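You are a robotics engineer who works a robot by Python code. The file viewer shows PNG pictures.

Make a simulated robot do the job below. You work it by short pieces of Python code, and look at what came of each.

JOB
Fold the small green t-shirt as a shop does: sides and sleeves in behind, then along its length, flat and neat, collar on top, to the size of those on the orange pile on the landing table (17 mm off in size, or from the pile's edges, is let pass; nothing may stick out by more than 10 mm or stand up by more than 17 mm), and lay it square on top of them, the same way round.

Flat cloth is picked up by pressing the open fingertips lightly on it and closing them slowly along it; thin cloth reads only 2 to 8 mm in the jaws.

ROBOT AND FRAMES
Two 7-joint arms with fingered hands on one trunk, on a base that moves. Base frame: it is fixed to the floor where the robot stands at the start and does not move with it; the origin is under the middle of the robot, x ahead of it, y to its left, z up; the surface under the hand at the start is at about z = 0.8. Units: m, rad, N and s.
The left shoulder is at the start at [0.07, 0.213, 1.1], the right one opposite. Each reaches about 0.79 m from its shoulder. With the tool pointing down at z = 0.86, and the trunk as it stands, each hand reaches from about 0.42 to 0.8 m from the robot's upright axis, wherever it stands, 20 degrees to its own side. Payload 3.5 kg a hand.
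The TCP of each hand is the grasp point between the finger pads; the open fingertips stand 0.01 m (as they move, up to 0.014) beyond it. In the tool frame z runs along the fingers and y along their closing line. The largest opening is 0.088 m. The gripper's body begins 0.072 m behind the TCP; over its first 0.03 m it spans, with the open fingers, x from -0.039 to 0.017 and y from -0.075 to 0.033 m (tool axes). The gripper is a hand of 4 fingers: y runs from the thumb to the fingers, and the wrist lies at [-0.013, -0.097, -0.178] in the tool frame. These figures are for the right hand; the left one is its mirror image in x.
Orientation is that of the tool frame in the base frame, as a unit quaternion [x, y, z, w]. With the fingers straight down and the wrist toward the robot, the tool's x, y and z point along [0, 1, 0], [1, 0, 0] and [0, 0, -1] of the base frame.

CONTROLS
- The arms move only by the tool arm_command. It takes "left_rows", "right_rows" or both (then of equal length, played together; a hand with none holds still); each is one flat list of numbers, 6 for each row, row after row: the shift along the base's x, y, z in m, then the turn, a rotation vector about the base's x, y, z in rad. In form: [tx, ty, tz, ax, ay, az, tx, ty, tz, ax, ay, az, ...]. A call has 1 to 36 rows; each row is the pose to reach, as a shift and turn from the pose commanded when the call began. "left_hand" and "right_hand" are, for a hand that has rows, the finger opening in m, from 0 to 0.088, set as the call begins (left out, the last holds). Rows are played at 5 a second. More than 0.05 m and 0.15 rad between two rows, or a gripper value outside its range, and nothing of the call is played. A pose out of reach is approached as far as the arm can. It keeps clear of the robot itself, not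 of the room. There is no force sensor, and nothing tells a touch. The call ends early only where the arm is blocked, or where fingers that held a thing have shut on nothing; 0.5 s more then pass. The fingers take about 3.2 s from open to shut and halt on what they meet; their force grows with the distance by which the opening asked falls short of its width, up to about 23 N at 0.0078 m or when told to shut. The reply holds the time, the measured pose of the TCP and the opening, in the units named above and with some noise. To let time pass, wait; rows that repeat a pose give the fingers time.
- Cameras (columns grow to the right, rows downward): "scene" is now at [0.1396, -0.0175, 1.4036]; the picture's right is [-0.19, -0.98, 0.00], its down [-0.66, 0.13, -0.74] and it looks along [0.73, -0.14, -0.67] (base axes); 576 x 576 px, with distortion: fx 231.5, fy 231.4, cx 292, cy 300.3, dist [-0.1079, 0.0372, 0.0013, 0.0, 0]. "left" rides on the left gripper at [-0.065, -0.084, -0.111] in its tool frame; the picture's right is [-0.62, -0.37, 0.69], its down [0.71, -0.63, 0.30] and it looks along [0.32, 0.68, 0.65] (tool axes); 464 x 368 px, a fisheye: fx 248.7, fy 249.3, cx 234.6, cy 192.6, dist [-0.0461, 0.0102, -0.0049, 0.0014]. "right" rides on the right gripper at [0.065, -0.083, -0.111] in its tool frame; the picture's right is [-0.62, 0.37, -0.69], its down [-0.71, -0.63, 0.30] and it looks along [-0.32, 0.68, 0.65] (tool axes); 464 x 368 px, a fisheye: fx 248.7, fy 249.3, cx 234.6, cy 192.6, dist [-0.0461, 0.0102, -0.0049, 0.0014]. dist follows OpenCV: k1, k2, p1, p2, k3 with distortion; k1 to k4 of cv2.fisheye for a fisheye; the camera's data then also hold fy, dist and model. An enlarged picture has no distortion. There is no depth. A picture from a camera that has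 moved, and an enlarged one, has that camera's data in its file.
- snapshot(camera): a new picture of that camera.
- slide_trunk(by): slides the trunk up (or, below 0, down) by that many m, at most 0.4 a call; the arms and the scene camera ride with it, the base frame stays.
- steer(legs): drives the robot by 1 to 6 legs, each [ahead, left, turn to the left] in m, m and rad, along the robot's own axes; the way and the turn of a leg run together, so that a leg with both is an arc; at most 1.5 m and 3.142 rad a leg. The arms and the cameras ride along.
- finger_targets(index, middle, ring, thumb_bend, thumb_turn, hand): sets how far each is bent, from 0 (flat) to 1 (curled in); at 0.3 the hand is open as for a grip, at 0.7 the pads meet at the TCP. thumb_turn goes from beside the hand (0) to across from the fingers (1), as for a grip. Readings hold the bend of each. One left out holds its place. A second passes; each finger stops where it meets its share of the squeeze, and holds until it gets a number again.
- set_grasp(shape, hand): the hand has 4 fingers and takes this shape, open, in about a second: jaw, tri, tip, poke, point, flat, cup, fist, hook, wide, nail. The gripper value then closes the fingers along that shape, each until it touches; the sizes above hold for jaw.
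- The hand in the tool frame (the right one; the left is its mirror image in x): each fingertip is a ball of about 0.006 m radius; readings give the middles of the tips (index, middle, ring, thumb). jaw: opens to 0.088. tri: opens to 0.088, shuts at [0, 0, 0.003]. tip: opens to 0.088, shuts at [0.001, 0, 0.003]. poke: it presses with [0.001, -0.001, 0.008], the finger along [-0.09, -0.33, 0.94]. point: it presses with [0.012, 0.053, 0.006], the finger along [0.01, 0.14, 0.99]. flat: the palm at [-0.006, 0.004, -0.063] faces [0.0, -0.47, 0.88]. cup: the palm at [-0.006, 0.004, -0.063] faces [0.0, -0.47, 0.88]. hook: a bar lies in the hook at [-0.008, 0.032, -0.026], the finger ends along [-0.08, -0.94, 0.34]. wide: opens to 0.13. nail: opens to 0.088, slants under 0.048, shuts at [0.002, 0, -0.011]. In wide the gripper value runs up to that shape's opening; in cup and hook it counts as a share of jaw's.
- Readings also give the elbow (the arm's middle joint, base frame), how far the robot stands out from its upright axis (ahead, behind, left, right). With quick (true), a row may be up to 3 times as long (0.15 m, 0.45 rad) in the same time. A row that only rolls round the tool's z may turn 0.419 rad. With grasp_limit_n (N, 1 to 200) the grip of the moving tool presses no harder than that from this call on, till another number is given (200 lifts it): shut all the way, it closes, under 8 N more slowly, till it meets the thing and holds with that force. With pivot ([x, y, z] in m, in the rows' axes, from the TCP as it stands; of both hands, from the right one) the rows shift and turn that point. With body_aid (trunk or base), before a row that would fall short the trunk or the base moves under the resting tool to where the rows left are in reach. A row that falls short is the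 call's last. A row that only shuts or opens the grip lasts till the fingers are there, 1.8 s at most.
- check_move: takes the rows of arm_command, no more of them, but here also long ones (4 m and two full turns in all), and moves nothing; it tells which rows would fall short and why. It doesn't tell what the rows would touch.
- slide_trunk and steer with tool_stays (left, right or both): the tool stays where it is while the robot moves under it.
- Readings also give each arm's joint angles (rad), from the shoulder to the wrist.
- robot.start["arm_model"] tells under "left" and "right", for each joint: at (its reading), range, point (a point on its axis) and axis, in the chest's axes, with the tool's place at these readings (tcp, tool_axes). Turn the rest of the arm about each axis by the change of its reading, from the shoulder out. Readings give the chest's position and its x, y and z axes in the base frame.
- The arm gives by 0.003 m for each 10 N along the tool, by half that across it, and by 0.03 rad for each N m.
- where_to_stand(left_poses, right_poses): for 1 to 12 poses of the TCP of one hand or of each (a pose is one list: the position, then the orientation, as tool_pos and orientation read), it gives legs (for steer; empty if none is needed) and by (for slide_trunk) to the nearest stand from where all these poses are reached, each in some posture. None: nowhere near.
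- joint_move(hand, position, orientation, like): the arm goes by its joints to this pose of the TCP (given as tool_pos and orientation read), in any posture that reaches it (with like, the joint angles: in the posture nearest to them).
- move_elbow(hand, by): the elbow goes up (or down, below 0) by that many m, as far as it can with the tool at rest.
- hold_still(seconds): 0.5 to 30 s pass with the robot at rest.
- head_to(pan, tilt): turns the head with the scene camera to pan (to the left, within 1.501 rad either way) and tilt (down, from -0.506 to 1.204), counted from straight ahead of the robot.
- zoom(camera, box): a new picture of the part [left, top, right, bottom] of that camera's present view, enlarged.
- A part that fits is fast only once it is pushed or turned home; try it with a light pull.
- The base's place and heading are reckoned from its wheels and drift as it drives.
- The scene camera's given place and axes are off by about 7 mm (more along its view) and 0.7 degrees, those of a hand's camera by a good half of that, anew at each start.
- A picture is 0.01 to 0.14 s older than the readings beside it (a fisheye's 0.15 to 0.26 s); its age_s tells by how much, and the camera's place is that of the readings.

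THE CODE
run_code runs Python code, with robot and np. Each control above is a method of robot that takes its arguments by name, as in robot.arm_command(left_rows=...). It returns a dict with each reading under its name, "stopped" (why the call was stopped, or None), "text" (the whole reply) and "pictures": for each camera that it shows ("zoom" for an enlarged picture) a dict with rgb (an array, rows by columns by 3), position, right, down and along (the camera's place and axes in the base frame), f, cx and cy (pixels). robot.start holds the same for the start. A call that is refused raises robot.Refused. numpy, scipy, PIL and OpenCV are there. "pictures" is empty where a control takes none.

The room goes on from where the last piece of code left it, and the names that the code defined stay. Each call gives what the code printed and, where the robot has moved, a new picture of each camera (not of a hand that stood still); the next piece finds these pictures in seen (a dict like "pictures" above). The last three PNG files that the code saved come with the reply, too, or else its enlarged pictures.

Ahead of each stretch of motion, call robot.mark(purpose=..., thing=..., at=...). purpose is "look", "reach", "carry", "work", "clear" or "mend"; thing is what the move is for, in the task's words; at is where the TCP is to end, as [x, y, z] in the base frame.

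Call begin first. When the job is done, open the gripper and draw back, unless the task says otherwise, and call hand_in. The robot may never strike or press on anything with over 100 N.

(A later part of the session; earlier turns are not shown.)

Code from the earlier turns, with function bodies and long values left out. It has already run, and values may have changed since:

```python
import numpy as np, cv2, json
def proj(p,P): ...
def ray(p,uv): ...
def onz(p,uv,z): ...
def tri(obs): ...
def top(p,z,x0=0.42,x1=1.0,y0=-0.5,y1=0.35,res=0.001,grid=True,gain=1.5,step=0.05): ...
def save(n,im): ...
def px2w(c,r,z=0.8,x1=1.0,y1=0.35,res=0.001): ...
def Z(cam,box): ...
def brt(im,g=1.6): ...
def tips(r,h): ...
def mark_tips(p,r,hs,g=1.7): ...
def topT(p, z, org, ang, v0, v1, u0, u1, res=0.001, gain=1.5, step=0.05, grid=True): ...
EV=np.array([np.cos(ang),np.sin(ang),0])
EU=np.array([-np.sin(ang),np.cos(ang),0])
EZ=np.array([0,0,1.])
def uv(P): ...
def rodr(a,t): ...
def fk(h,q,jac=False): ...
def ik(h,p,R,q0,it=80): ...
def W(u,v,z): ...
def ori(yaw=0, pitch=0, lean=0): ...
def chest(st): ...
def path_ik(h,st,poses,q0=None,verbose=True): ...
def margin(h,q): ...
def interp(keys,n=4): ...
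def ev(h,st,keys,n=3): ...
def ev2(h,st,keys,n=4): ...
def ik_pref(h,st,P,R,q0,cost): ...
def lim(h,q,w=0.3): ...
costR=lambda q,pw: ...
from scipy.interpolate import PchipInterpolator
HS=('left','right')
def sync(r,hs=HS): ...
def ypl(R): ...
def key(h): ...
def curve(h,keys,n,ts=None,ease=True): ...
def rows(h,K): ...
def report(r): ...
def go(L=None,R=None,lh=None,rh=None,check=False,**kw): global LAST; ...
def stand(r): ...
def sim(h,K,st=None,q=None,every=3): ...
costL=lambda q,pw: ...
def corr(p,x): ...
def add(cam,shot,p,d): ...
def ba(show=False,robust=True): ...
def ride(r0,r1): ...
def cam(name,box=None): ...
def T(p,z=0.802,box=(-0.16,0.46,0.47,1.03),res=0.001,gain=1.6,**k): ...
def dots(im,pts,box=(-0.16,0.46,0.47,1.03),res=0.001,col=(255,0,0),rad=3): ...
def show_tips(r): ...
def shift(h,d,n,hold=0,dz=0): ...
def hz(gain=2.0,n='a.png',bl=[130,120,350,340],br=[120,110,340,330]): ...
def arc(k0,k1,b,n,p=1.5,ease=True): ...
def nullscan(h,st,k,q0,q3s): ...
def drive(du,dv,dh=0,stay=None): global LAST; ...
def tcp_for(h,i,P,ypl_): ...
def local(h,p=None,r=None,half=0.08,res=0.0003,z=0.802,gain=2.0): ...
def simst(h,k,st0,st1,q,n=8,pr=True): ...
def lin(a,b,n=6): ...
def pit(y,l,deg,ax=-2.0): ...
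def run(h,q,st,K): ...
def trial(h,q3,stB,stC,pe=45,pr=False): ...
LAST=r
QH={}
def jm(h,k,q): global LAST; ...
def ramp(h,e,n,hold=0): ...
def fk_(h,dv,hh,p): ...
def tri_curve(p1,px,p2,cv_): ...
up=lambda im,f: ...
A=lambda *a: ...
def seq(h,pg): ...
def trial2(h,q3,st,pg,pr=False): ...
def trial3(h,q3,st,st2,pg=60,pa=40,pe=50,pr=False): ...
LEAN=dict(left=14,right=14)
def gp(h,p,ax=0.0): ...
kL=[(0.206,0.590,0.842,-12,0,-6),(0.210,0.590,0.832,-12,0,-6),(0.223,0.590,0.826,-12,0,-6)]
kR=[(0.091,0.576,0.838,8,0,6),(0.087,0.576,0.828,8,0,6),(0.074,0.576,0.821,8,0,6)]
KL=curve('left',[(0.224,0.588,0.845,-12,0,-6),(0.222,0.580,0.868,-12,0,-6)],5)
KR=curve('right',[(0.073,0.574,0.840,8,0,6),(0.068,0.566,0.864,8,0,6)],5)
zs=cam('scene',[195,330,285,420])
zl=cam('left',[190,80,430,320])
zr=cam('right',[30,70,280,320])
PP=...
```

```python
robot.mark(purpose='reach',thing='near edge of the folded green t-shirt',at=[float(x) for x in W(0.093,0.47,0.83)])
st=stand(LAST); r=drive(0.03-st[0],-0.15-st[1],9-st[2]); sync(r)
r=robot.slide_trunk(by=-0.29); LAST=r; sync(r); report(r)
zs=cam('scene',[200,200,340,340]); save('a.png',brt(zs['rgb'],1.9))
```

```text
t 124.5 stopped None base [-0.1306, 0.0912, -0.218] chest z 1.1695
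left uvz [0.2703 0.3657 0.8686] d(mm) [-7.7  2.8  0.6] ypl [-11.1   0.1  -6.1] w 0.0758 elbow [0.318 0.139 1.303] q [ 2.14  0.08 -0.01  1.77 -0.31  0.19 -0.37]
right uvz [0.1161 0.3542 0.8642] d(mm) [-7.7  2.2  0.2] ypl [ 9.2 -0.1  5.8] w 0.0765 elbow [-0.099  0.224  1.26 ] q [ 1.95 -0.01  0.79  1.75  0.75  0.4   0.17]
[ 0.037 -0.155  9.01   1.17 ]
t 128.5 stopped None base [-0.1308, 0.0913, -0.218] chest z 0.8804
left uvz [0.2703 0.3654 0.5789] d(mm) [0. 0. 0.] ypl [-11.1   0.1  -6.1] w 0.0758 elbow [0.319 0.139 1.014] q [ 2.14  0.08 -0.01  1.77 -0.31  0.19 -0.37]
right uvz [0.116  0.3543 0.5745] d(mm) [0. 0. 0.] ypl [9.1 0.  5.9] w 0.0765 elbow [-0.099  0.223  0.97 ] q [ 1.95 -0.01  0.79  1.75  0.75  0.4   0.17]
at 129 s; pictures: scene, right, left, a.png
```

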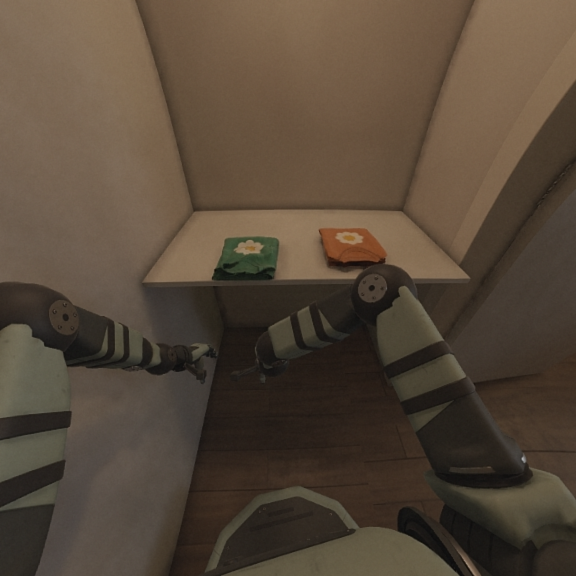

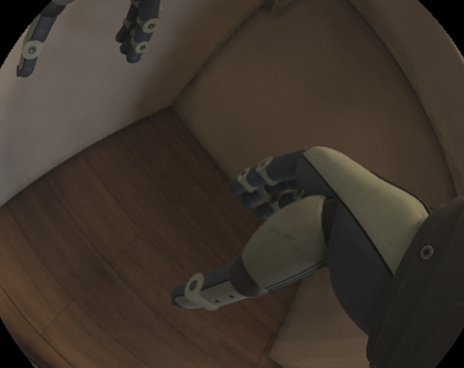

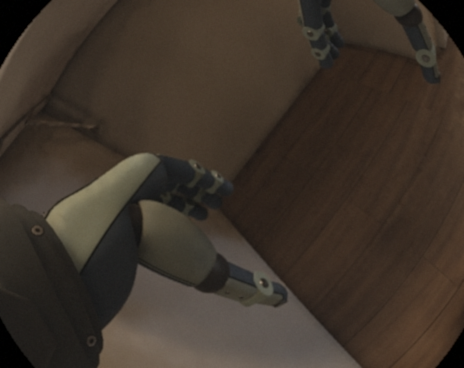

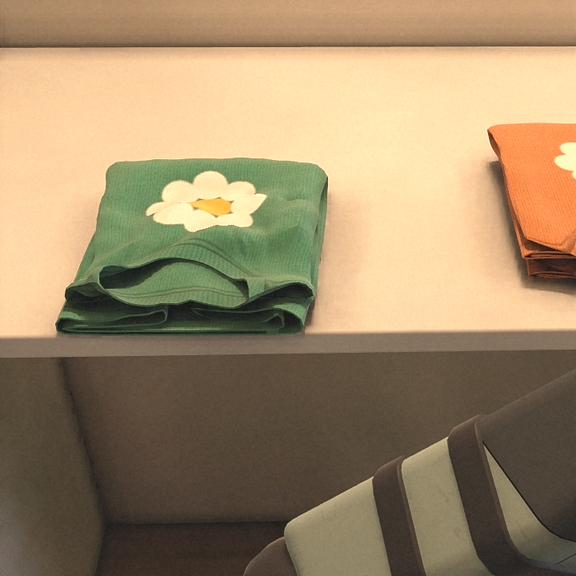

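```python
print('edge top',uv(onz(zs,[(30,338),(300,335),(560,331)],0.80)).round(4))
def onv(p,px,v):
    d=ray(p,px); t=(v-p['position']@EV)/(d@EV); return uv(p['position']+d*t[:,None])
e=uv(onz(zs,[(300,335)],0.80))[0]; print('edge bottom',onv(zs,[(300,353)],e[1]))
print('hem',uv(onz(zs,[(57,331),(304,332)],0.802)).round(4)); print('back',uv(onz(zs,[(0,47),(560,47)],0.80)).round(4))
print('shoulders',onv(zs,[(65,290),(310,288)],e[1]+0.012).round(4),'tips',onv(zs,[(245,303),(103,285)],e[1]+0.003).round(4))
zp=cam('scene',[305,205,395,295]); save('b.png',brt(zp['rgb'],1.8)); save('a.png',brt(Z('scene',[205,220,290,305])['rgb'],1.9))
stG=stand(LAST); cG,RG=chest(stG); LEAN.update(left=12,right=16)
HOV=dict(left=[0.212,0.455,0.80]+gp('left',58),right=[0.100,0.450,0.795]+gp('right',58))
for h,q3 in (('left',0.05),('right',0.55)):
    k=HOV[h]; q,e_,pw=ik_pref(h,stG,W(*k[:3]),ori(*k[3:]),np.array([2.2,0,q3,1.7,0,1,0]),lambda q,pw: np.r_[5*(q[2]-q3)]); QH[h]=q
    print(h,q.round(2),e_)
    for t in np.linspace(0,1,7):
        p,R,pts=fk(h,np.array(LAST[h+'_joint angles'])*(1-t)+t*q); Rw=RG@R; pw=RG@p+cG
        print('  ',round(t,1),uv(pw).round(3),'finger',uv(pw+Rw@np.array([0,0.05,0.003])).round(3),uv(pts@RG.T+cG)[3:5].round(2).tolist())
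    sim(h,lin(k,np.array(k)+[0,0.08,-0.01,0,0,0],3),stG,q,every=5)
```

```text
edge top [[ 0.2556  0.4964  0.8   ]
 [ 0.0725  0.4936  0.8   ]
 [-0.1062  0.4922  0.8   ]]
edge bottom [[0.07329829 0.49359815 0.78440542]]
hem [[0.238  0.501  0.802 ]
 [0.0696 0.4942 0.802 ]]
back [[ 0.4164  1.0306  0.8   ]
 [-0.2029  1.0135  0.8   ]]
shoulders [[0.2268 0.5056 0.8322]
 [0.0644 0.5056 0.8301]] tips [[0.1078 0.4966 0.8253]
 [0.1983 0.4966 0.8416]]
left [ 2.25  0.05  0.05  1.87 -0.87  1.12 -0.75] 1.1248715364264552e-15
   0.0 [0.273 0.361 0.58 ] finger [0.263 0.41  0.577] [[0.32, 0.14, 1.01], [0.34, 0.24, 0.82]]
   0.2 [0.252 0.388 0.608] finger [0.241 0.437 0.615] [[0.32, 0.13, 1.02], [0.34, 0.24, 0.82]]
   0.3 [0.234 0.412 0.642] finger [0.223 0.458 0.658] [[0.32, 0.13, 1.02], [0.33, 0.24, 0.83]]
   0.5 [0.221 0.43  0.68 ] finger [0.21  0.473 0.704] [[0.32, 0.13, 1.03], [0.33, 0.24, 0.83]]
   0.7 [0.212 0.443 0.72 ] finger [0.204 0.482 0.751] [[0.32, 0.13, 1.03], [0.32, 0.24, 0.84]]
   0.8 [0.209 0.452 0.761] finger [0.204 0.486 0.797] [[0.31, 0.12, 1.04], [0.32, 0.23, 0.84]]
   1.0 [0.212 0.455 0.8  ] finger [0.211 0.484 0.841] [[0.31, 0.12, 1.04], [0.32, 0.23, 0.85]]
l 0 [  0.212   0.482   0.797 -10.218  58.566  -6.325] e 0.0 q [ 2.2   0.09  0.13  1.75 -0.72  1.05 -0.67] elb [0.32 0.13 1.03] j5 [0.31 0.25 0.85]
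l 2 [  0.212   0.535   0.79  -10.218  58.566  -6.325] e 0.0 q [ 2.08  0.11  0.23  1.49 -0.53  0.91 -0.56] elb [0.32 0.14 1.  ] j5 [0.3  0.3  0.84]
right [ 1.92  0.29  0.67  1.9  -0.91  1.43 -1.47] 0.00033704022870110144
   0.0 [0.12  0.35  0.576] finger [0.128 0.4   0.573] [[-0.1, 0.22, 0.97], [0.07, 0.24, 0.82]]
   0.2 [0.163 0.36  0.597] finger [0.181 0.406 0.604] [[-0.11, 0.22, 0.97], [0.05, 0.25, 0.82]]
   0.3 [0.191 0.373 0.635] finger [0.213 0.415 0.652] [[-0.12, 0.23, 0.97], [0.03, 0.25, 0.81]]
   0.5 [0.201 0.391 0.681] finger [0.221 0.427 0.709] [[-0.14, 0.23, 0.97], [0.02, 0.26, 0.81]]
   0.7 [0.187 0.411 0.729] finger [0.202 0.444 0.765] [[-0.15, 0.23, 0.96], [0.0, 0.26, 0.81]]
   0.8 [0.152 0.432 0.77 ] finger [0.16  0.462 0.809] [[-0.17, 0.23, 0.96], [-0.02, 0.26, 0.8]]
   1.0 [0.1   0.45  0.795] finger [0.101 0.479 0.836] [[-0.18, 0.23, 0.96], [-0.03, 0.26, 0.8]]
r 0 [ 0.1    0.477  0.792 13.668 59.008  8.399] e 0.0 q [ 1.8   0.37  0.83  1.8  -0.8   1.31 -1.52] elb [-0.2   0.24  0.93] j5 [-0.03  0.28  0.79]
r 2 [ 0.1    0.53   0.785 13.668 59.008  8.399] e 0.0 q [ 1.66  0.41  1.04  1.58 -0.59  1.11 -1.47] elb [-0.21  0.24  0.89] j5 [-0.03  0.32  0.79]
at 129 s; pictures: b.png, a.png
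```

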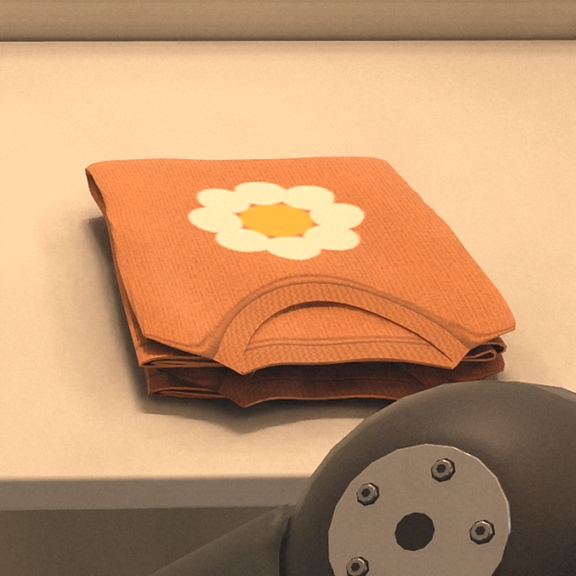

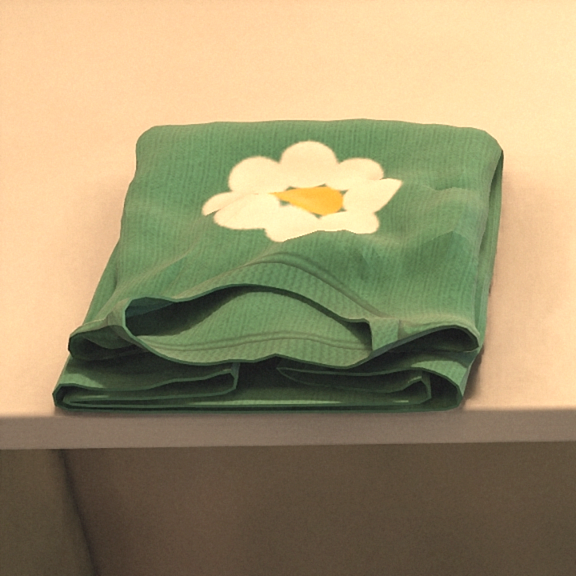

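```python
for LEAN['right'] in (12,15):
    kL=[[0.228,0.435,0.70]+gp('left',32),[0.214,0.452,0.80]+gp('left',52),[0.212,0.478,0.822]+gp('left',56)]
    kR=[[0.102,0.428,0.70]+gp('right',32),[0.098,0.446,0.797]+gp('right',52),[0.098,0.472,0.818]+gp('right',56)]
    KL=curve('left',kL,16,ts=[0,0.45,0.8,1]); KR=curve('right',kR,16,ts=[0,0.45,0.8,1])
    q=sim('right',KR,every=4)
    q=sim('right',lin(KR[-1],[0.098,0.535,0.79]+gp('right',58),3),q=q,every=5)
    q=sim('right',lin([0.098,0.535,0.79]+gp('right',58),[0.098,0.485,0.808]+gp('right',58),3),q=q,every=5)
sim('left',KL,every=4);
```

```text
r 0 [0.115 0.361 0.582 8.757 2.275 6.4  ] e 0.0 q [1.97 0.01 0.78 1.76 0.74 0.43 0.17] elb [-0.1   0.22  0.97] j5 [0.06 0.25 0.82]
r 4 [ 0.107  0.404  0.645  6.831 19.333  9.358] e 0.0 q [2.05 0.02 0.77 1.83 0.82 0.7  0.32] elb [-0.11  0.21  1.  ] j5 [0.06 0.24 0.85]
r 8 [ 0.1    0.435  0.742  7.336 41.572  9.371] e 0.0 q [ 2.14 -0.04  0.81  1.87  1.15  0.97  0.62] elb [-0.09  0.2   1.02] j5 [0.07 0.22 0.87]
r 12 [ 0.098  0.454  0.808  9.78  54.695  7.018] e 0.0 q [ 2.19 -0.07  0.78  1.84  1.27  1.11  0.69] elb [-0.08  0.19  1.03] j5 [0.08 0.22 0.88]
r 15 [ 0.098  0.472  0.818  9.994 56.584  6.676] e 0.0 q [ 2.22 -0.07  0.73  1.79  1.13  1.11  0.59] elb [-0.08  0.18  1.04] j5 [0.07 0.24 0.89]
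r 0 [ 0.098  0.493  0.809 10.069 57.245  6.559] e 0.0 q [ 2.2  -0.09  0.64  1.72  0.97  1.1   0.5 ] elb [-0.08  0.19  1.03] j5 [0.07 0.26 0.88]
r 2 [ 0.098  0.535  0.79  10.218 58.566  6.325] e 0.0 q [ 2.13 -0.16  0.47  1.54  0.72  1.06  0.4 ] elb [-0.06  0.19  1.01] j5 [0.06 0.3  0.86]
r 0 [ 0.098  0.518  0.796 10.218 58.566  6.325] e 0.0 q [ 2.15 -0.13  0.54  1.61  0.81  1.1   0.43] elb [-0.07  0.19  1.02] j5 [0.06 0.28 0.86]
r 2 [ 0.098  0.485  0.808 10.218 58.566  6.325] e 0.0 q [ 2.16 -0.06  0.7   1.73  1.07  1.17  0.52] elb [-0.09  0.19  1.03] j5 [0.07 0.25 0.87]
r 0 [0.115 0.361 0.582 8.956 2.306 6.673] e 0.0 q [1.97 0.01 0.78 1.76 0.73 0.44 0.17] elb [-0.1   0.22  0.97] j5 [0.06 0.25 0.82]
r 4 [ 0.107  0.404  0.645  8.169 19.562 11.338] e 0.0 q [2.05 0.06 0.76 1.85 0.75 0.73 0.27] elb [-0.12  0.21  1.  ] j5 [0.04 0.24 0.85]
r 8 [ 0.1    0.435  0.742  9.215 41.924 11.696] e 0.0 q [2.12 0.03 0.82 1.89 1.07 1.03 0.54] elb [-0.11  0.2   1.02] j5 [0.06 0.22 0.87]
r 12 [ 0.098  0.454  0.808 12.26  55.036  8.748] e 0.0 q [2.19 0.01 0.79 1.87 1.14 1.17 0.57] elb [-0.1   0.19  1.04] j5 [0.06 0.23 0.89]
r 15 [ 0.098  0.472  0.818 12.524 56.915  8.322] e 0.0 q [ 2.23 -0.02  0.71  1.83  0.98  1.15  0.49] elb [-0.1   0.18  1.04] j5 [0.06 0.24 0.89]
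r 0 [ 0.098  0.493  0.809 12.617 57.572  8.175] e 0.0 q [ 2.22 -0.07  0.6   1.75  0.82  1.13  0.43] elb [-0.09  0.18  1.04] j5 [0.05 0.26 0.88]
r 2 [ 0.098  0.535  0.79  12.802 58.886  7.883] e 0.0 q [ 2.15 -0.15  0.42  1.57  0.59  1.08  0.36] elb [-0.07  0.19  1.02] j5 [0.05 0.3  0.86]
r 0 [ 0.098  0.518  0.796 12.802 58.886  7.883] e 0.0 q [ 2.17 -0.12  0.49  1.64  0.68  1.12  0.39] elb [-0.07  0.19  1.02] j5 [0.05 0.28 0.86]
r 2 [ 0.098  0.485  0.808 12.802 58.886  7.883] e 0.0 q [ 2.19 -0.03  0.66  1.77  0.9   1.2   0.44] elb [-0.1   0.19  1.03] j5 [0.05 0.25 0.88]
l 0 [  0.267   0.371   0.586 -10.491   2.332  -6.565] e 0.0 q [ 2.14  0.08  0.01  1.76 -0.3   0.22 -0.35] elb [0.32 0.14 1.01] j5 [0.34 0.24 0.82]
l 4 [ 0.243  0.413  0.646 -7.286 19.351 -9.401] e 0.0 q [ 2.21  0.1   0.08  1.83 -0.32  0.51 -0.31] elb [0.32 0.12 1.03] j5 [0.32 0.24 0.84]
l 8 [ 0.221  0.442  0.743 -7.336 41.569 -9.371] e 0.0 q [ 2.3   0.09  0.13  1.92 -0.41  0.88 -0.38] elb [0.32 0.11 1.05] j5 [0.3  0.23 0.86]
l 12 [ 0.213  0.46   0.811 -9.78  54.695 -7.018] e 0.0 q [ 2.35  0.06  0.1   1.88 -0.6   1.02 -0.51] elb [0.31 0.1  1.07] j5 [0.3  0.23 0.88]
l 15 [ 0.212  0.478  0.822 -9.994 56.584 -6.676] e 0.0 q [ 2.33  0.06  0.12  1.81 -0.56  1.   -0.48] elb [0.31 0.11 1.06] j5 [0.3  0.25 0.89]
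at 129 s; pictures: none, as the robot has not moved
```

```python
LEAN.update(left=12,right=15)
kL=[[0.228,0.427,0.70]+gp('left',32),[0.214,0.444,0.80]+gp('left',52),[0.212,0.468,0.826]+gp('left',56)]
kR=[[0.102,0.420,0.70]+gp('right',32),[0.098,0.438,0.797]+gp('right',52),[0.098,0.462,0.822]+gp('right',56)]
KL=curve('left',kL,17,ts=[0,0.45,0.8,1]); KR=curve('right',kR,17,ts=[0,0.45,0.8,1])
c=robot.check_move(left_rows=rows('left',KL),right_rows=rows('right',KR)); print(c['text'])
if c['text'].startswith('every row'):
    robot.mark(purpose='reach',thing='near edge of the folded green t-shirt',at=[float(x) for x in W(*KR[-1][:3])])
    r=go(KL,KR,lh=0.06,rh=0.06)
    for h in HS: print(uv(tips(LAST,h)).round(4).tolist())
    zs=cam('scene',[195,215,315,335]); save('a.png',brt(zs['rgb'],1.9))
```

```text
every row is in reach
left fingertips at the last pose, as now bent (base frame): [[0.535, 0.01, 0.86], [0.543, 0.022, 0.859], [0.548, 0.036, 0.859], [0.492, 0.033, 0.787]]
right fingertips at the last pose, as now bent (base frame): [[0.493, -0.082, 0.857], [0.491, -0.096, 0.854], [0.486, -0.109, 0.853], [0.446, -0.069, 0.782]]
t 132.5 stopped None base [-0.1308, 0.0913, -0.218] chest z 0.8795
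left uvz [0.2116 0.4682 0.8259] d(mm) [-0.4  0.2 -0.1] ypl [-9.9 56.6 -6.7] w 0.0605 elbow [0.311 0.104 1.067] q [ 2.36  0.08  0.11  1.87 -0.62  1.02 -0.55]
right uvz [0.0983 0.462  0.822 ] d(mm) [0.3 0.  0. ] ypl [12.4 56.8  8. ] w 0.0629 elbow [-0.085  0.178  1.048] q [ 2.26 -0.09  0.72  1.86  1.15  1.12  0.68]
[[0.2061, 0.4904, 0.8542], [0.2197, 0.4919, 0.8534], [0.2342, 0.4933, 0.8533], [0.2111, 0.4488, 0.7938]]
[[0.1039, 0.4839, 0.8513], [0.0901, 0.4859, 0.8481], [0.0763, 0.4868, 0.8479], [0.0986, 0.4444, 0.7902]]
at 132 s; pictures: scene, right, left, a.png
```

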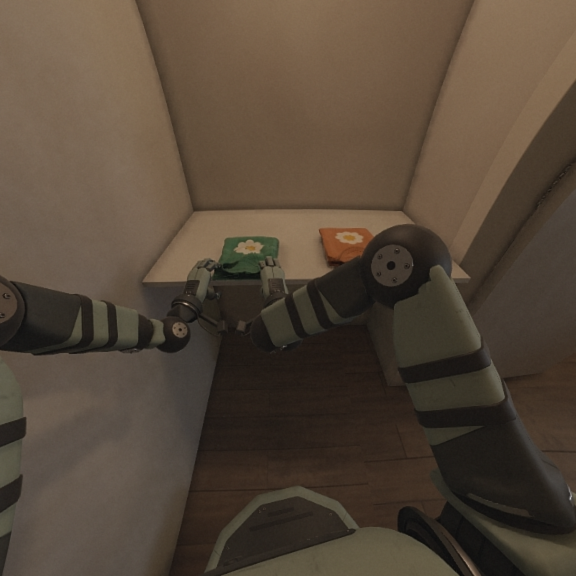

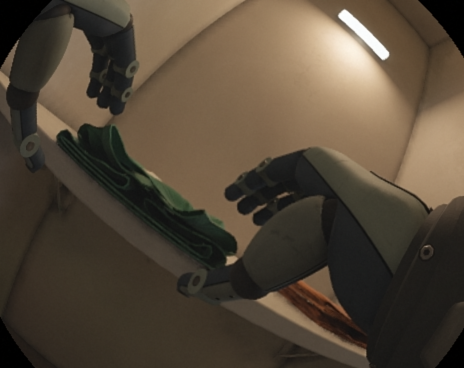

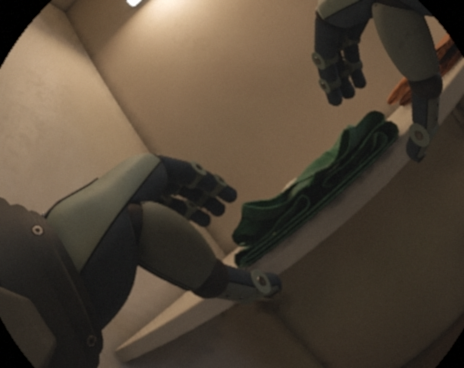

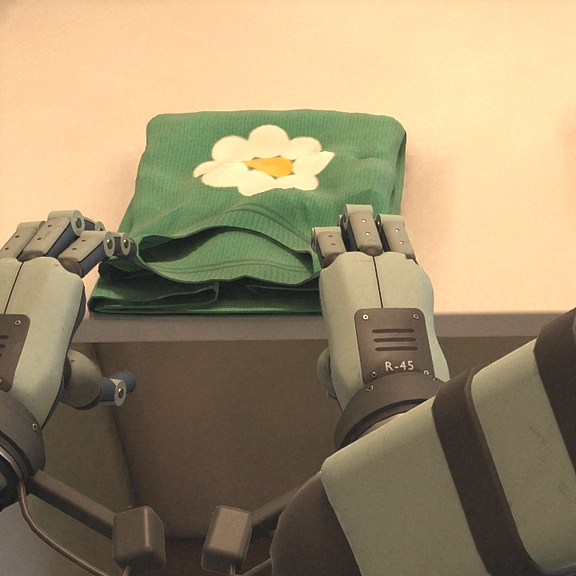

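```python
def F(p,v,box=(0.02,0.28,0.76,0.87),res=0.0003,gain=2.5,step=0.01):
    zs_=np.arange(box[3],box[2],-res); us=np.arange(box[1],box[0],-res); Zz,U=np.meshgrid(zs_,us,indexing='ij')
    P=U.ravel()[:,None]*EU+v*EV+Zz.ravel()[:,None]*EZ; q=proj(p,P).astype(np.float32).reshape(Zz.shape+(2,))
    im=brt(cv2.remap(np.ascontiguousarray(p['rgb']),q[...,0],q[...,1],cv2.INTER_CUBIC),gain); o=im.copy()
    for z in np.arange(np.ceil(box[2]/step)*step,box[3],step):
        r_=int(round((box[3]-z)/res)); cv2.line(o,(0,r_),(o.shape[1],r_),(255,255,255),1); cv2.putText(im,'%.2f'%z,(2,r_-2),0,0.35,(0,0,255),1); cv2.putText(o,'%.2f'%z,(2,r_-2),0,0.35,(0,0,255),1)
    for u in np.arange(np.ceil(box[0]/0.02)*0.02,box[1],0.02):
        c=int(round((box[1]-u)/res)); cv2.line(o,(c,0),(c,o.shape[0]),(255,255,255),1); cv2.putText(im,'%.2f'%u,(c+2,11),0,0.35,(0,0,255),1); cv2.putText(o,'%.2f'%u,(c+2,11),0,0.35,(0,0,255),1)
    return cv2.addWeighted(im,0.78,o,0.22,0)
zl=cam('left',[215,90,435,310]); zr=cam('right',[30,95,250,315])
print(uv(zl['position']),uv(zr['position']))
save('a.png',np.vstack([F(zl,0.497),F(zr,0.490)]))
```

```text
[0.17048003 0.31868367 0.82444656] [0.12910158 0.31387326 0.82328388]
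at 132 s; pictures: a.png
```

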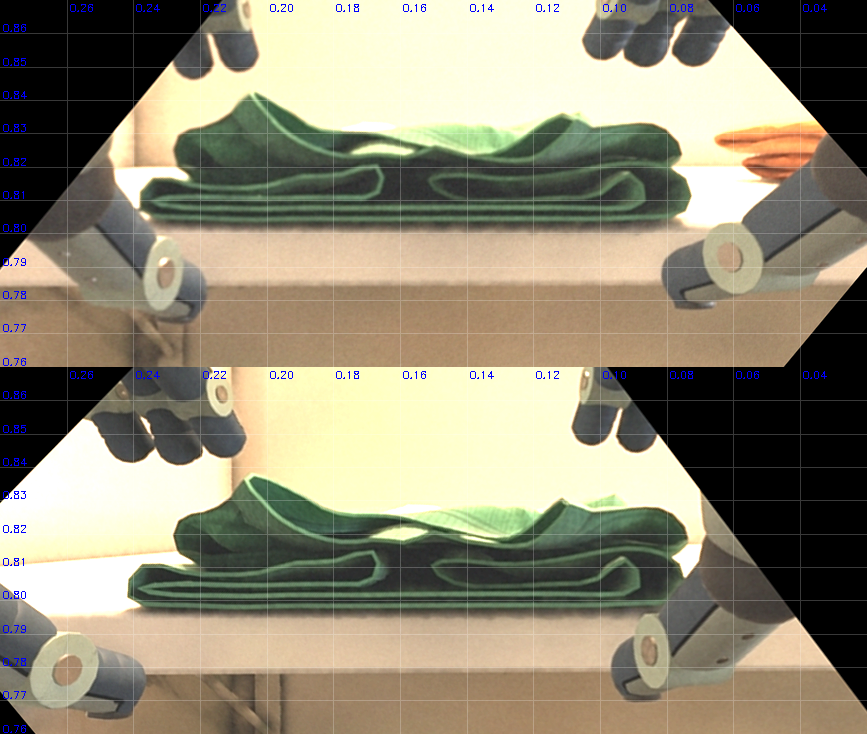

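```python
OFF=dict(left=np.array([0,0.001,0.002]),right=np.array([0,-0.004,-0.004])); UC=dict(left=0.208,right=0.099); LEAN.update(left=14,right=15)
def byF(h,v,z,w,p=56,u=None):
    o=gp(h,p); R=ori(*o); P=W(*(np.array([UC[h] if u is None else u,v,z])+OFF[h]))-R@np.array([0,w/2+0.006,0.003]); return list(uv(P))+o
def ft(h,k,w):
    R=ori(*k[3:]); P=W(*k[:3]); return [(uv(P+R@np.array([0,sg*(w/2+0.006),0.003]))-OFF[h]).round(3) for sg in (1,-1)]
KK={}
for h in HS:
    KK[h]=curve(h,[byF(h,0.508,0.848,0.08),byF(h,0.545,0.845,0.08),byF(h,0.551,0.834,0.08),byF(h,0.549,0.820,0.08)],13,ts=[0,0.3,0.62,0.8,1])
    print(h,[(a[1],a[2],b[1],b[2]) for a,b in [ft(h,k,min(0.08,0.06+0.0055*(i+1))) for i,k in enumerate(KK[h])]].__repr__().replace('np.float64',''))
    sim(h,KK[h],every=6)
c=robot.check_move(left_rows=rows('left',KK['left']),right_rows=rows('right',KK['right'])); print(c['text'])
```

```text
left [((0.492), (0.852), (0.448), (0.788)), ((0.495), (0.852), (0.448), (0.783)), ((0.499), (0.851), (0.45), (0.777)), ((0.505), (0.849), (0.453), (0.773)), ((0.512), (0.847), (0.46), (0.771)), ((0.525), (0.847), (0.474), (0.77)), ((0.539), (0.846), (0.488), (0.77)), ((0.547), (0.844), (0.495), (0.768)), ((0.55), (0.837), (0.499), (0.761)), ((0.551), (0.832), (0.5), (0.755)), ((0.551), (0.827), (0.499), (0.75)), ((0.55), (0.823), (0.498), (0.746)), ((0.549), (0.82), (0.498), (0.744))]
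l 0 [  0.211   0.468   0.824 -10.296  56.622  -6.874] e 0.0 q [ 2.34  0.08  0.12  1.85 -0.6   1.01 -0.54] elb [0.31 0.1  1.06] j5 [0.31 0.24 0.89]
l 6 [  0.209   0.512   0.811 -11.679  56.796  -7.775] e 0.0 q [ 2.22  0.08  0.16  1.62 -0.54  0.91 -0.47] elb [0.32 0.13 1.03] j5 [0.3  0.28 0.87]
l 12 [  0.209   0.522   0.785 -11.679  56.796  -7.775] e 0.0 q [ 2.13  0.06  0.15  1.55 -0.56  0.92 -0.47] elb [0.31 0.14 1.01] j5 [0.31 0.29 0.84]
right [((0.491), (0.854), (0.447), (0.79)), ((0.494), (0.853), (0.448), (0.784)), ((0.499), (0.851), (0.449), (0.778)), ((0.505), (0.849), (0.453), (0.773)), ((0.512), (0.847), (0.46), (0.771)), ((0.525), (0.847), (0.474), (0.77)), ((0.539), (0.846), (0.488), (0.77)), ((0.547), (0.844), (0.495), (0.768)), ((0.55), (0.837), (0.499), (0.761)), ((0.551), (0.832), (0.5), (0.755)), ((0.551), (0.827), (0.499), (0.75)), ((0.55), (0.823), (0.498), (0.746)), ((0.549), (0.82), (0.498), (0.744))]
r 0 [ 0.098  0.463  0.82  12.524 56.915  8.322] e 0.0 q [ 2.27 -0.08  0.68  1.85  1.08  1.12  0.65] elb [-0.08  0.18  1.05] j5 [0.06 0.23 0.89]
r 6 [ 0.098  0.507  0.805 12.524 56.915  8.322] e 0.0 q [ 2.25 -0.16  0.48  1.69  0.74  1.05  0.5 ] elb [-0.07  0.17  1.04] j5 [0.05 0.27 0.88]
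r 12 [ 0.098  0.517  0.779 12.524 56.915  8.322] e 0.0 q [ 2.17 -0.18  0.44  1.63  0.71  1.08  0.49] elb [-0.06  0.19  1.02] j5 [0.05 0.28 0.85]
every row is in reach
left fingertips at the last pose, as now bent (base frame): [[0.581, -0.011, 0.813], [0.588, 0.001, 0.812], [0.594, 0.014, 0.812], [0.545, 0.009, 0.753]]
right fingertips at the last pose, as now bent (base frame): [[0.54, -0.1, 0.807], [0.537, -0.114, 0.806], [0.533, -0.128, 0.805], [0.501, -0.091, 0.747]]
at 132 s; pictures: scene
```

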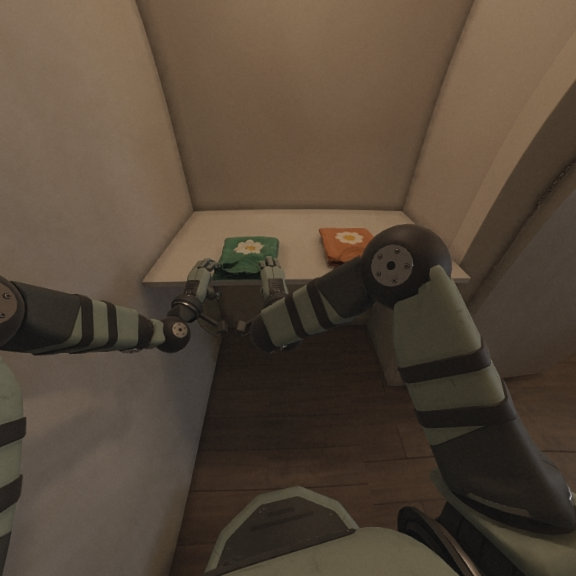

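```python
KK['left']=curve('left',[byF('left',0.508,0.853,0.08),byF('left',0.540,0.849,0.08),byF('left',0.551,0.834,0.08),byF('left',0.549,0.820,0.08)],13,ts=[0,0.3,0.6,0.8,1])
robot.mark(purpose='reach',thing='near edge of the folded green t-shirt',at=[float(x) for x in W(*KK['right'][-1][:3])])
r=go(KK['left'],KK['right'],lh=0.08,rh=0.08)
for h in HS: print((uv(tips(LAST,h))-OFF[h]).round(4).tolist())
zs=cam('scene',[195,215,315,335]); save('a.png',brt(zs['rgb'],1.9))
```

```text
t 135.5 stopped None base [-0.1308, 0.0913, -0.218] chest z 0.8795
left uvz [0.2082 0.5226 0.7845] d(mm) [-0.5  0.7 -1. ] ypl [-11.4  56.7  -7.8] w 0.0809 elbow [0.308 0.142 1.013] q [ 2.14  0.06  0.13  1.57 -0.58  0.94 -0.48]
right uvz [0.0984 0.5177 0.7793] d(mm) [ 0.1  0.8 -0.2] ypl [12.8 56.8  8.2] w 0.0792 elbow [-0.063  0.189  1.019] q [ 2.17 -0.18  0.46  1.64  0.73  1.09  0.49]
[[0.203, 0.5484, 0.8195], [0.216, 0.5511, 0.8172], [0.2308, 0.5513, 0.8172], [0.2079, 0.4969, 0.7429]]
[[0.1042, 0.5484, 0.8203], [0.0909, 0.5517, 0.8184], [0.0762, 0.5528, 0.8186], [0.0993, 0.4974, 0.7432]]
at 135 s; pictures: scene, right, left, a.png
```

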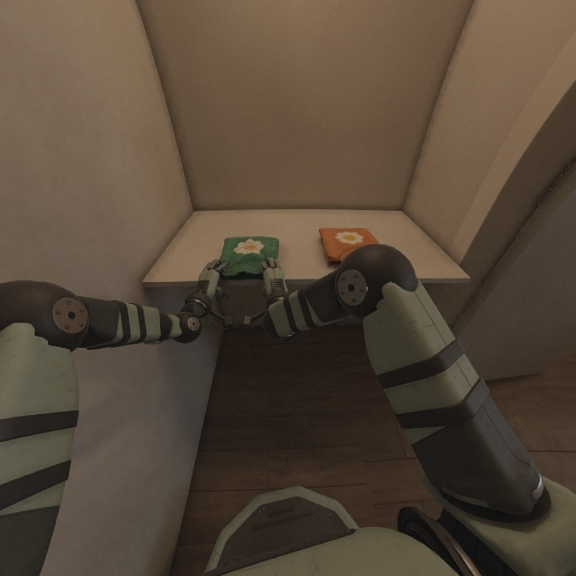

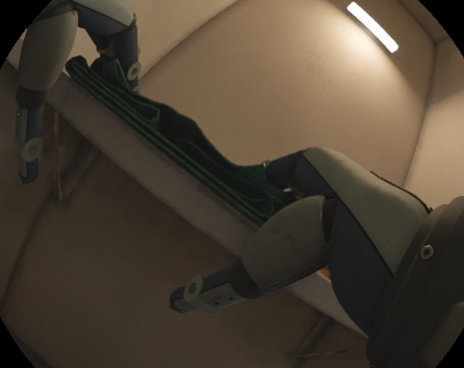

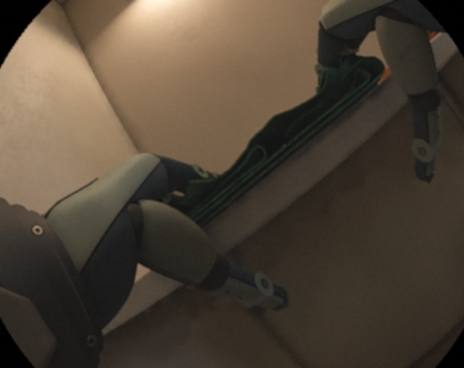

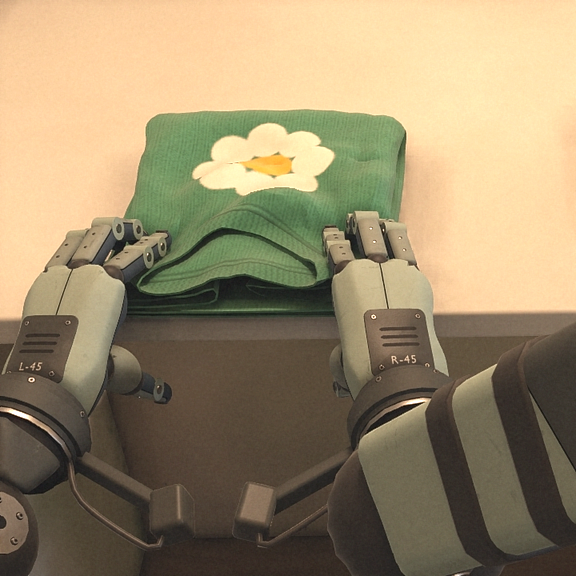

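```python
print(key('left'), key('right'))
p=cam('scene'); save(p['rgb'],'s.png') if False else None
```

```text
[  0.20872577   0.52186389   0.78549202 -11.67869485  56.79634679  -7.77486948] [ 0.09822354  0.51687476  0.77948469 12.5243155  56.91474304  8.32163128]
at 135 s; pictures: none, as the robot has not moved
```

```python
ps=cam('scene'); pl=cam('left'); pr=cam('right')
from PIL import Image
Image.fromarray(ps['rgb']).resize((1152,1152)).save('s.png')
Image.fromarray(np.hstack([pl['rgb'],pr['rgb']])).resize((1856,736)).save('h.png')
```

```text
at 135 s; pictures: s.png, h.png
```

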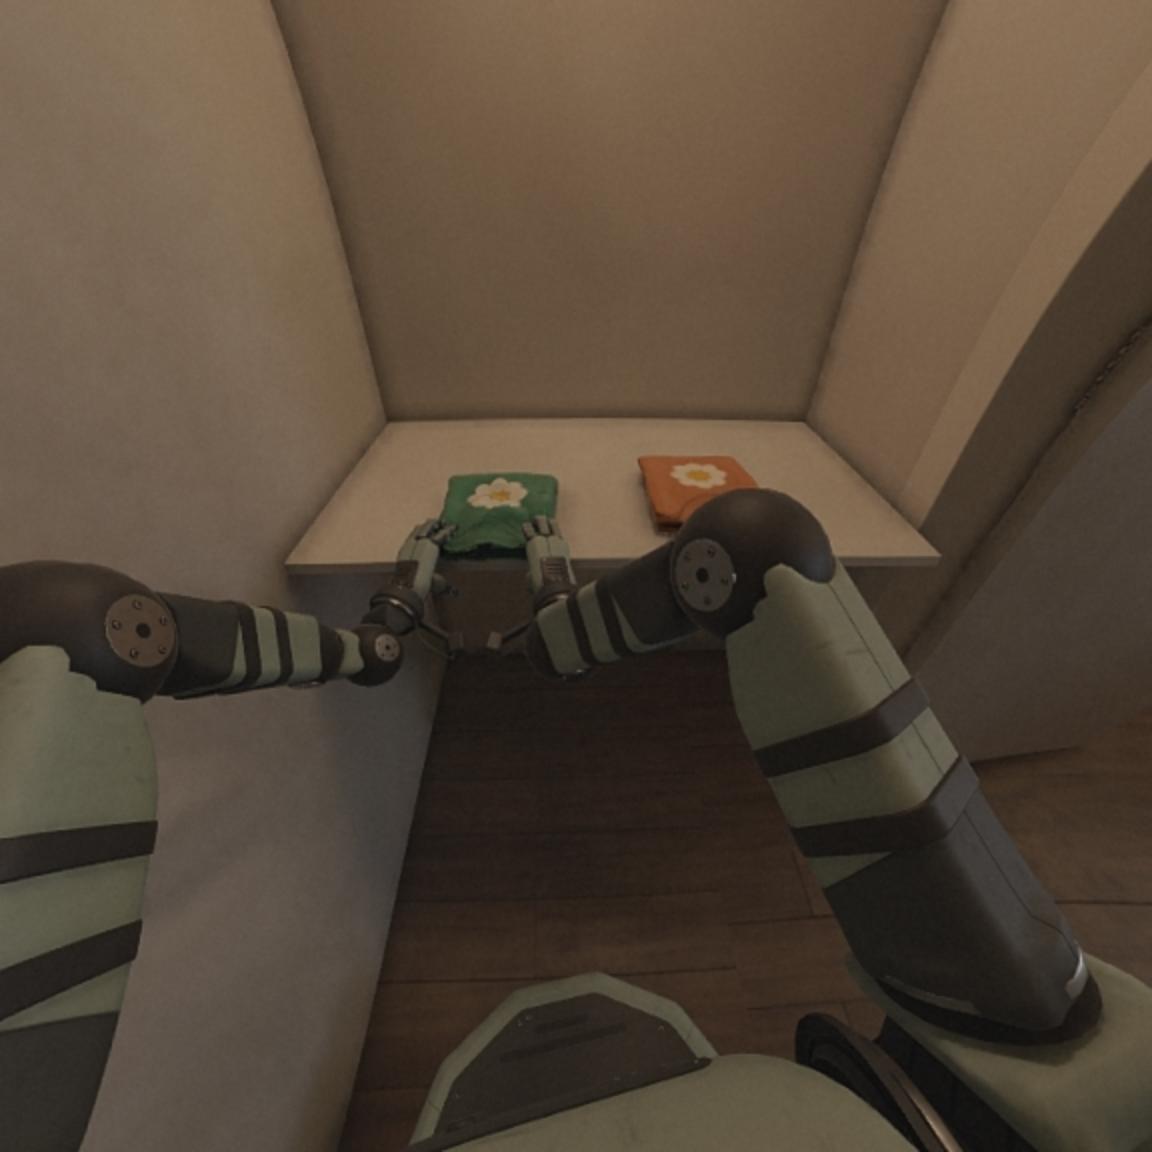

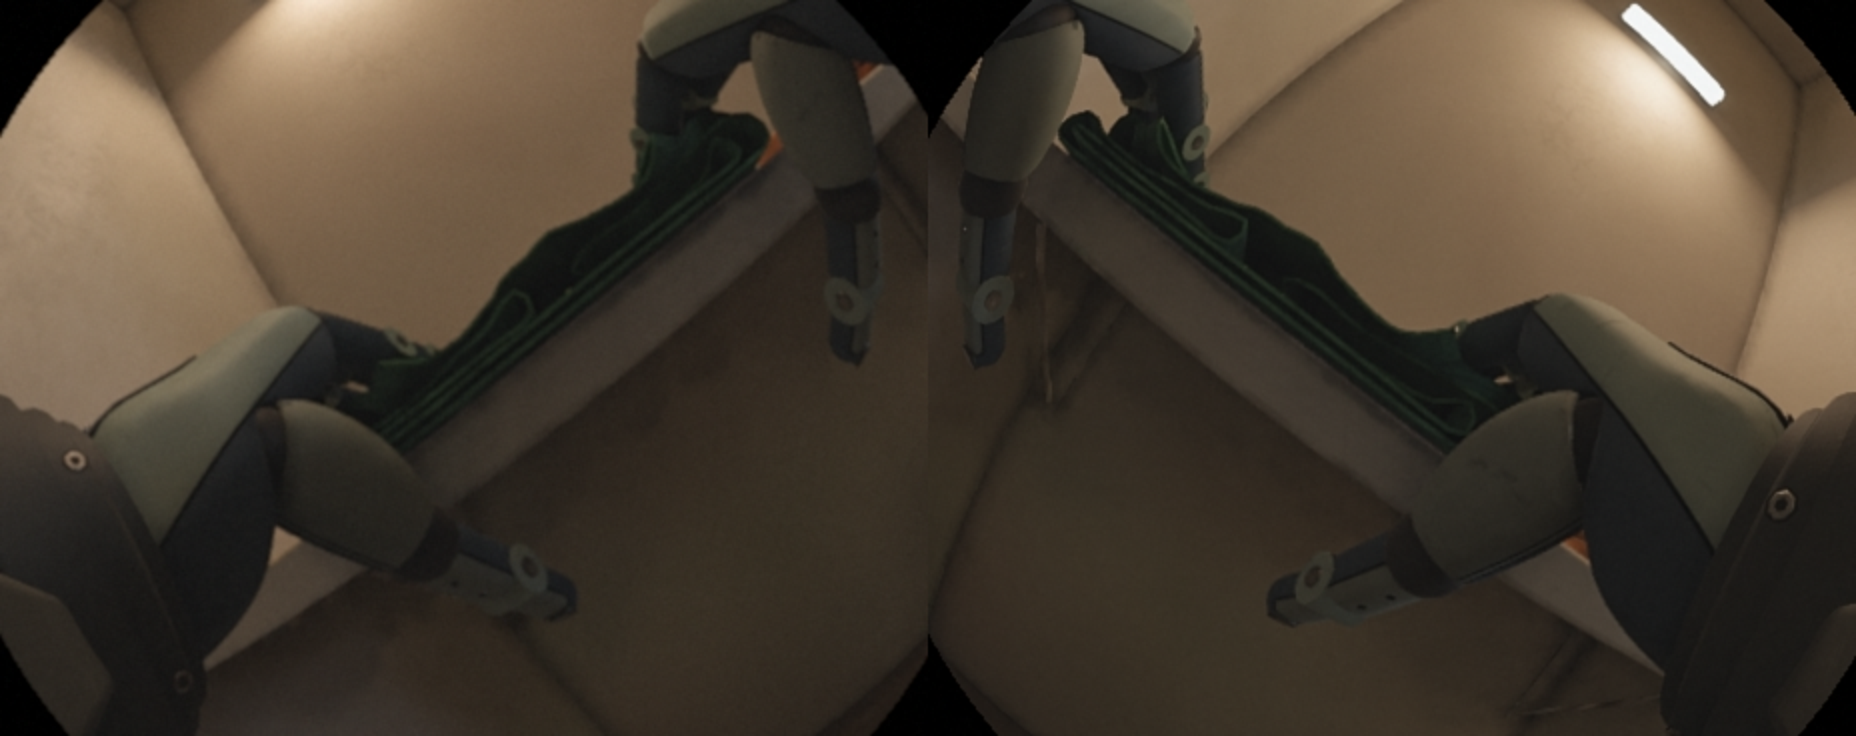

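```python
tt=np.arange(1,12)*0.2
vF=PchipInterpolator([0,0.7,1.4,2.2],[0.549,0.528,0.508,0.499])(tt)
wt=np.maximum(0.022,0.08-0.0275*tt)
KL=[byF('left',v,0.819,w) for v,w in zip(vF,wt)]; KR=[byF('right',v,0.819,w) for v,w in zip(vF,wt)]
for k,w in zip(KL,wt): print(round(w,3),ft('left',k,w))
sim('left',KL); sim('right',KR)
go(KL,KR,check=True)
```

```text
0.074 [array([0.208, 0.543, 0.819]), array([0.208, 0.495, 0.747])]
0.069 [array([0.208, 0.537, 0.819]), array([0.208, 0.492, 0.752])]
0.064 [array([0.208, 0.531, 0.819]), array([0.208, 0.489, 0.756])]
0.058 [array([0.208, 0.525, 0.819]), array([0.208, 0.486, 0.761])]
0.053 [array([0.208, 0.518, 0.819]), array([0.208, 0.482, 0.766])]
0.047 [array([0.208, 0.512, 0.819]), array([0.208, 0.479, 0.77 ])]
0.041 [array([0.208, 0.508, 0.819]), array([0.208, 0.478, 0.775])]
0.036 [array([0.208, 0.505, 0.819]), array([0.208, 0.478, 0.779])]
0.03 [array([0.208, 0.502, 0.819]), array([0.208, 0.478, 0.784])]
0.025 [array([0.208, 0.5  , 0.819]), array([0.208, 0.479, 0.788])]
0.022 [array([0.208, 0.499, 0.819]), array([0.208, 0.48 , 0.791])]
l 0 [  0.209   0.517   0.787 -11.679  56.796  -7.775] e 0.0 q [ 2.14  0.05  0.14  1.57 -0.57  0.94 -0.47] elb [0.31 0.14 1.01] j5 [0.31 0.28 0.85]
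l 3 [  0.209   0.504   0.794 -11.679  56.796  -7.775] e 0.0 q [ 2.19  0.06  0.12  1.65 -0.6   0.96 -0.5 ] elb [0.31 0.13 1.03] j5 [0.31 0.27 0.85]
l 6 [  0.209   0.492   0.8   -11.679  56.796  -7.775] e 0.0 q [ 2.23  0.06  0.11  1.71 -0.63  0.98 -0.52] elb [0.31 0.12 1.04] j5 [0.31 0.26 0.86]
l 9 [  0.209   0.488   0.807 -11.679  56.796  -7.775] e 0.0 q [ 2.25  0.06  0.11  1.74 -0.63  0.98 -0.52] elb [0.31 0.12 1.04] j5 [0.31 0.26 0.87]
l 10 [  0.209   0.488   0.809 -11.679  56.796  -7.775] e 0.0 q [ 2.26  0.06  0.11  1.74 -0.63  0.98 -0.51] elb [0.31 0.12 1.04] j5 [0.31 0.26 0.87]
r 0 [ 0.098  0.512  0.781 12.524 56.915  8.322] e 0.0 q [ 2.17 -0.17  0.46  1.65  0.73  1.09  0.49] elb [-0.06  0.19  1.02] j5 [0.05 0.28 0.85]
r 3 [ 0.098  0.499  0.788 12.524 56.915  8.322] e 0.0 q [ 2.19 -0.14  0.52  1.71  0.81  1.11  0.52] elb [-0.07  0.18  1.03] j5 [0.06 0.27 0.86]
r 6 [ 0.098  0.487  0.794 12.524 56.915  8.322] e 0.0 q [ 2.21 -0.11  0.58  1.76  0.9   1.13  0.55] elb [-0.07  0.18  1.03] j5 [0.06 0.25 0.87]
r 9 [ 0.098  0.483  0.801 12.524 56.915  8.322] e 0.0 q [ 2.22 -0.1   0.6   1.77  0.92  1.13  0.55] elb [-0.08  0.18  1.04] j5 [0.06 0.25 0.87]
r 10 [ 0.098  0.483  0.803 12.524 56.915  8.322] e 0.0 q [ 2.23 -0.1   0.6   1.78  0.92  1.13  0.55] elb [-0.08  0.18  1.04] j5 [0.06 0.25 0.87]
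every row is in reach
left fingertips at the last pose, as now bent (base frame): [[0.554, -0.001, 0.845], [0.562, 0.011, 0.843], [0.567, 0.024, 0.843], [0.508, 0.023, 0.768]]
right fingertips at the last pose, as now bent (base frame): [[0.513, -0.09, 0.839], [0.511, -0.104, 0.837], [0.507, -0.117, 0.837], [0.463, -0.076, 0.762]]
at 135 s; pictures: scene
```

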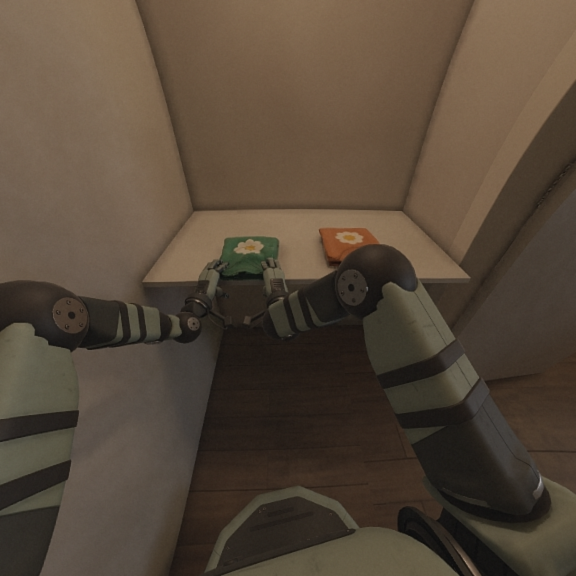

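```python
robot.mark(purpose="reach", thing="folded green t-shirt (slide its end over the table edge to get the thumbs under it)", at=list(map(float,W(*KL[-1][:3]))))
r=go(KL[:5],KR[:5],lh=0.05,rh=0.05)
pl=cam('left'); pr=cam('right')
save('h.png',up(brt(np.hstack([pl['rgb'],pr['rgb']]),1.8),2))
save('s.png',brt(cam('scene',[200,215,310,325])['rgb'],1.8))
```

```text
t 136.9 stopped None base [-0.1308, 0.0913, -0.218] chest z 0.8795
left uvz [0.2081 0.4996 0.7949] d(mm) [-0.6  0.6 -1. ] ypl [-11.5  56.8  -7.7] w 0.0479 elbow [0.308 0.132 1.031] q [ 2.21  0.05  0.1   1.69 -0.64  0.98 -0.52]
right uvz [0.0979 0.4947 0.7893] d(mm) [-0.3  0.7 -0.6] ypl [12.8 56.8  8.2] w 0.0486 elbow [-0.074  0.188  1.028] q [ 2.19 -0.13  0.56  1.74  0.87  1.13  0.54]
at 137 s; pictures: scene, right, left, h.png, s.png
```

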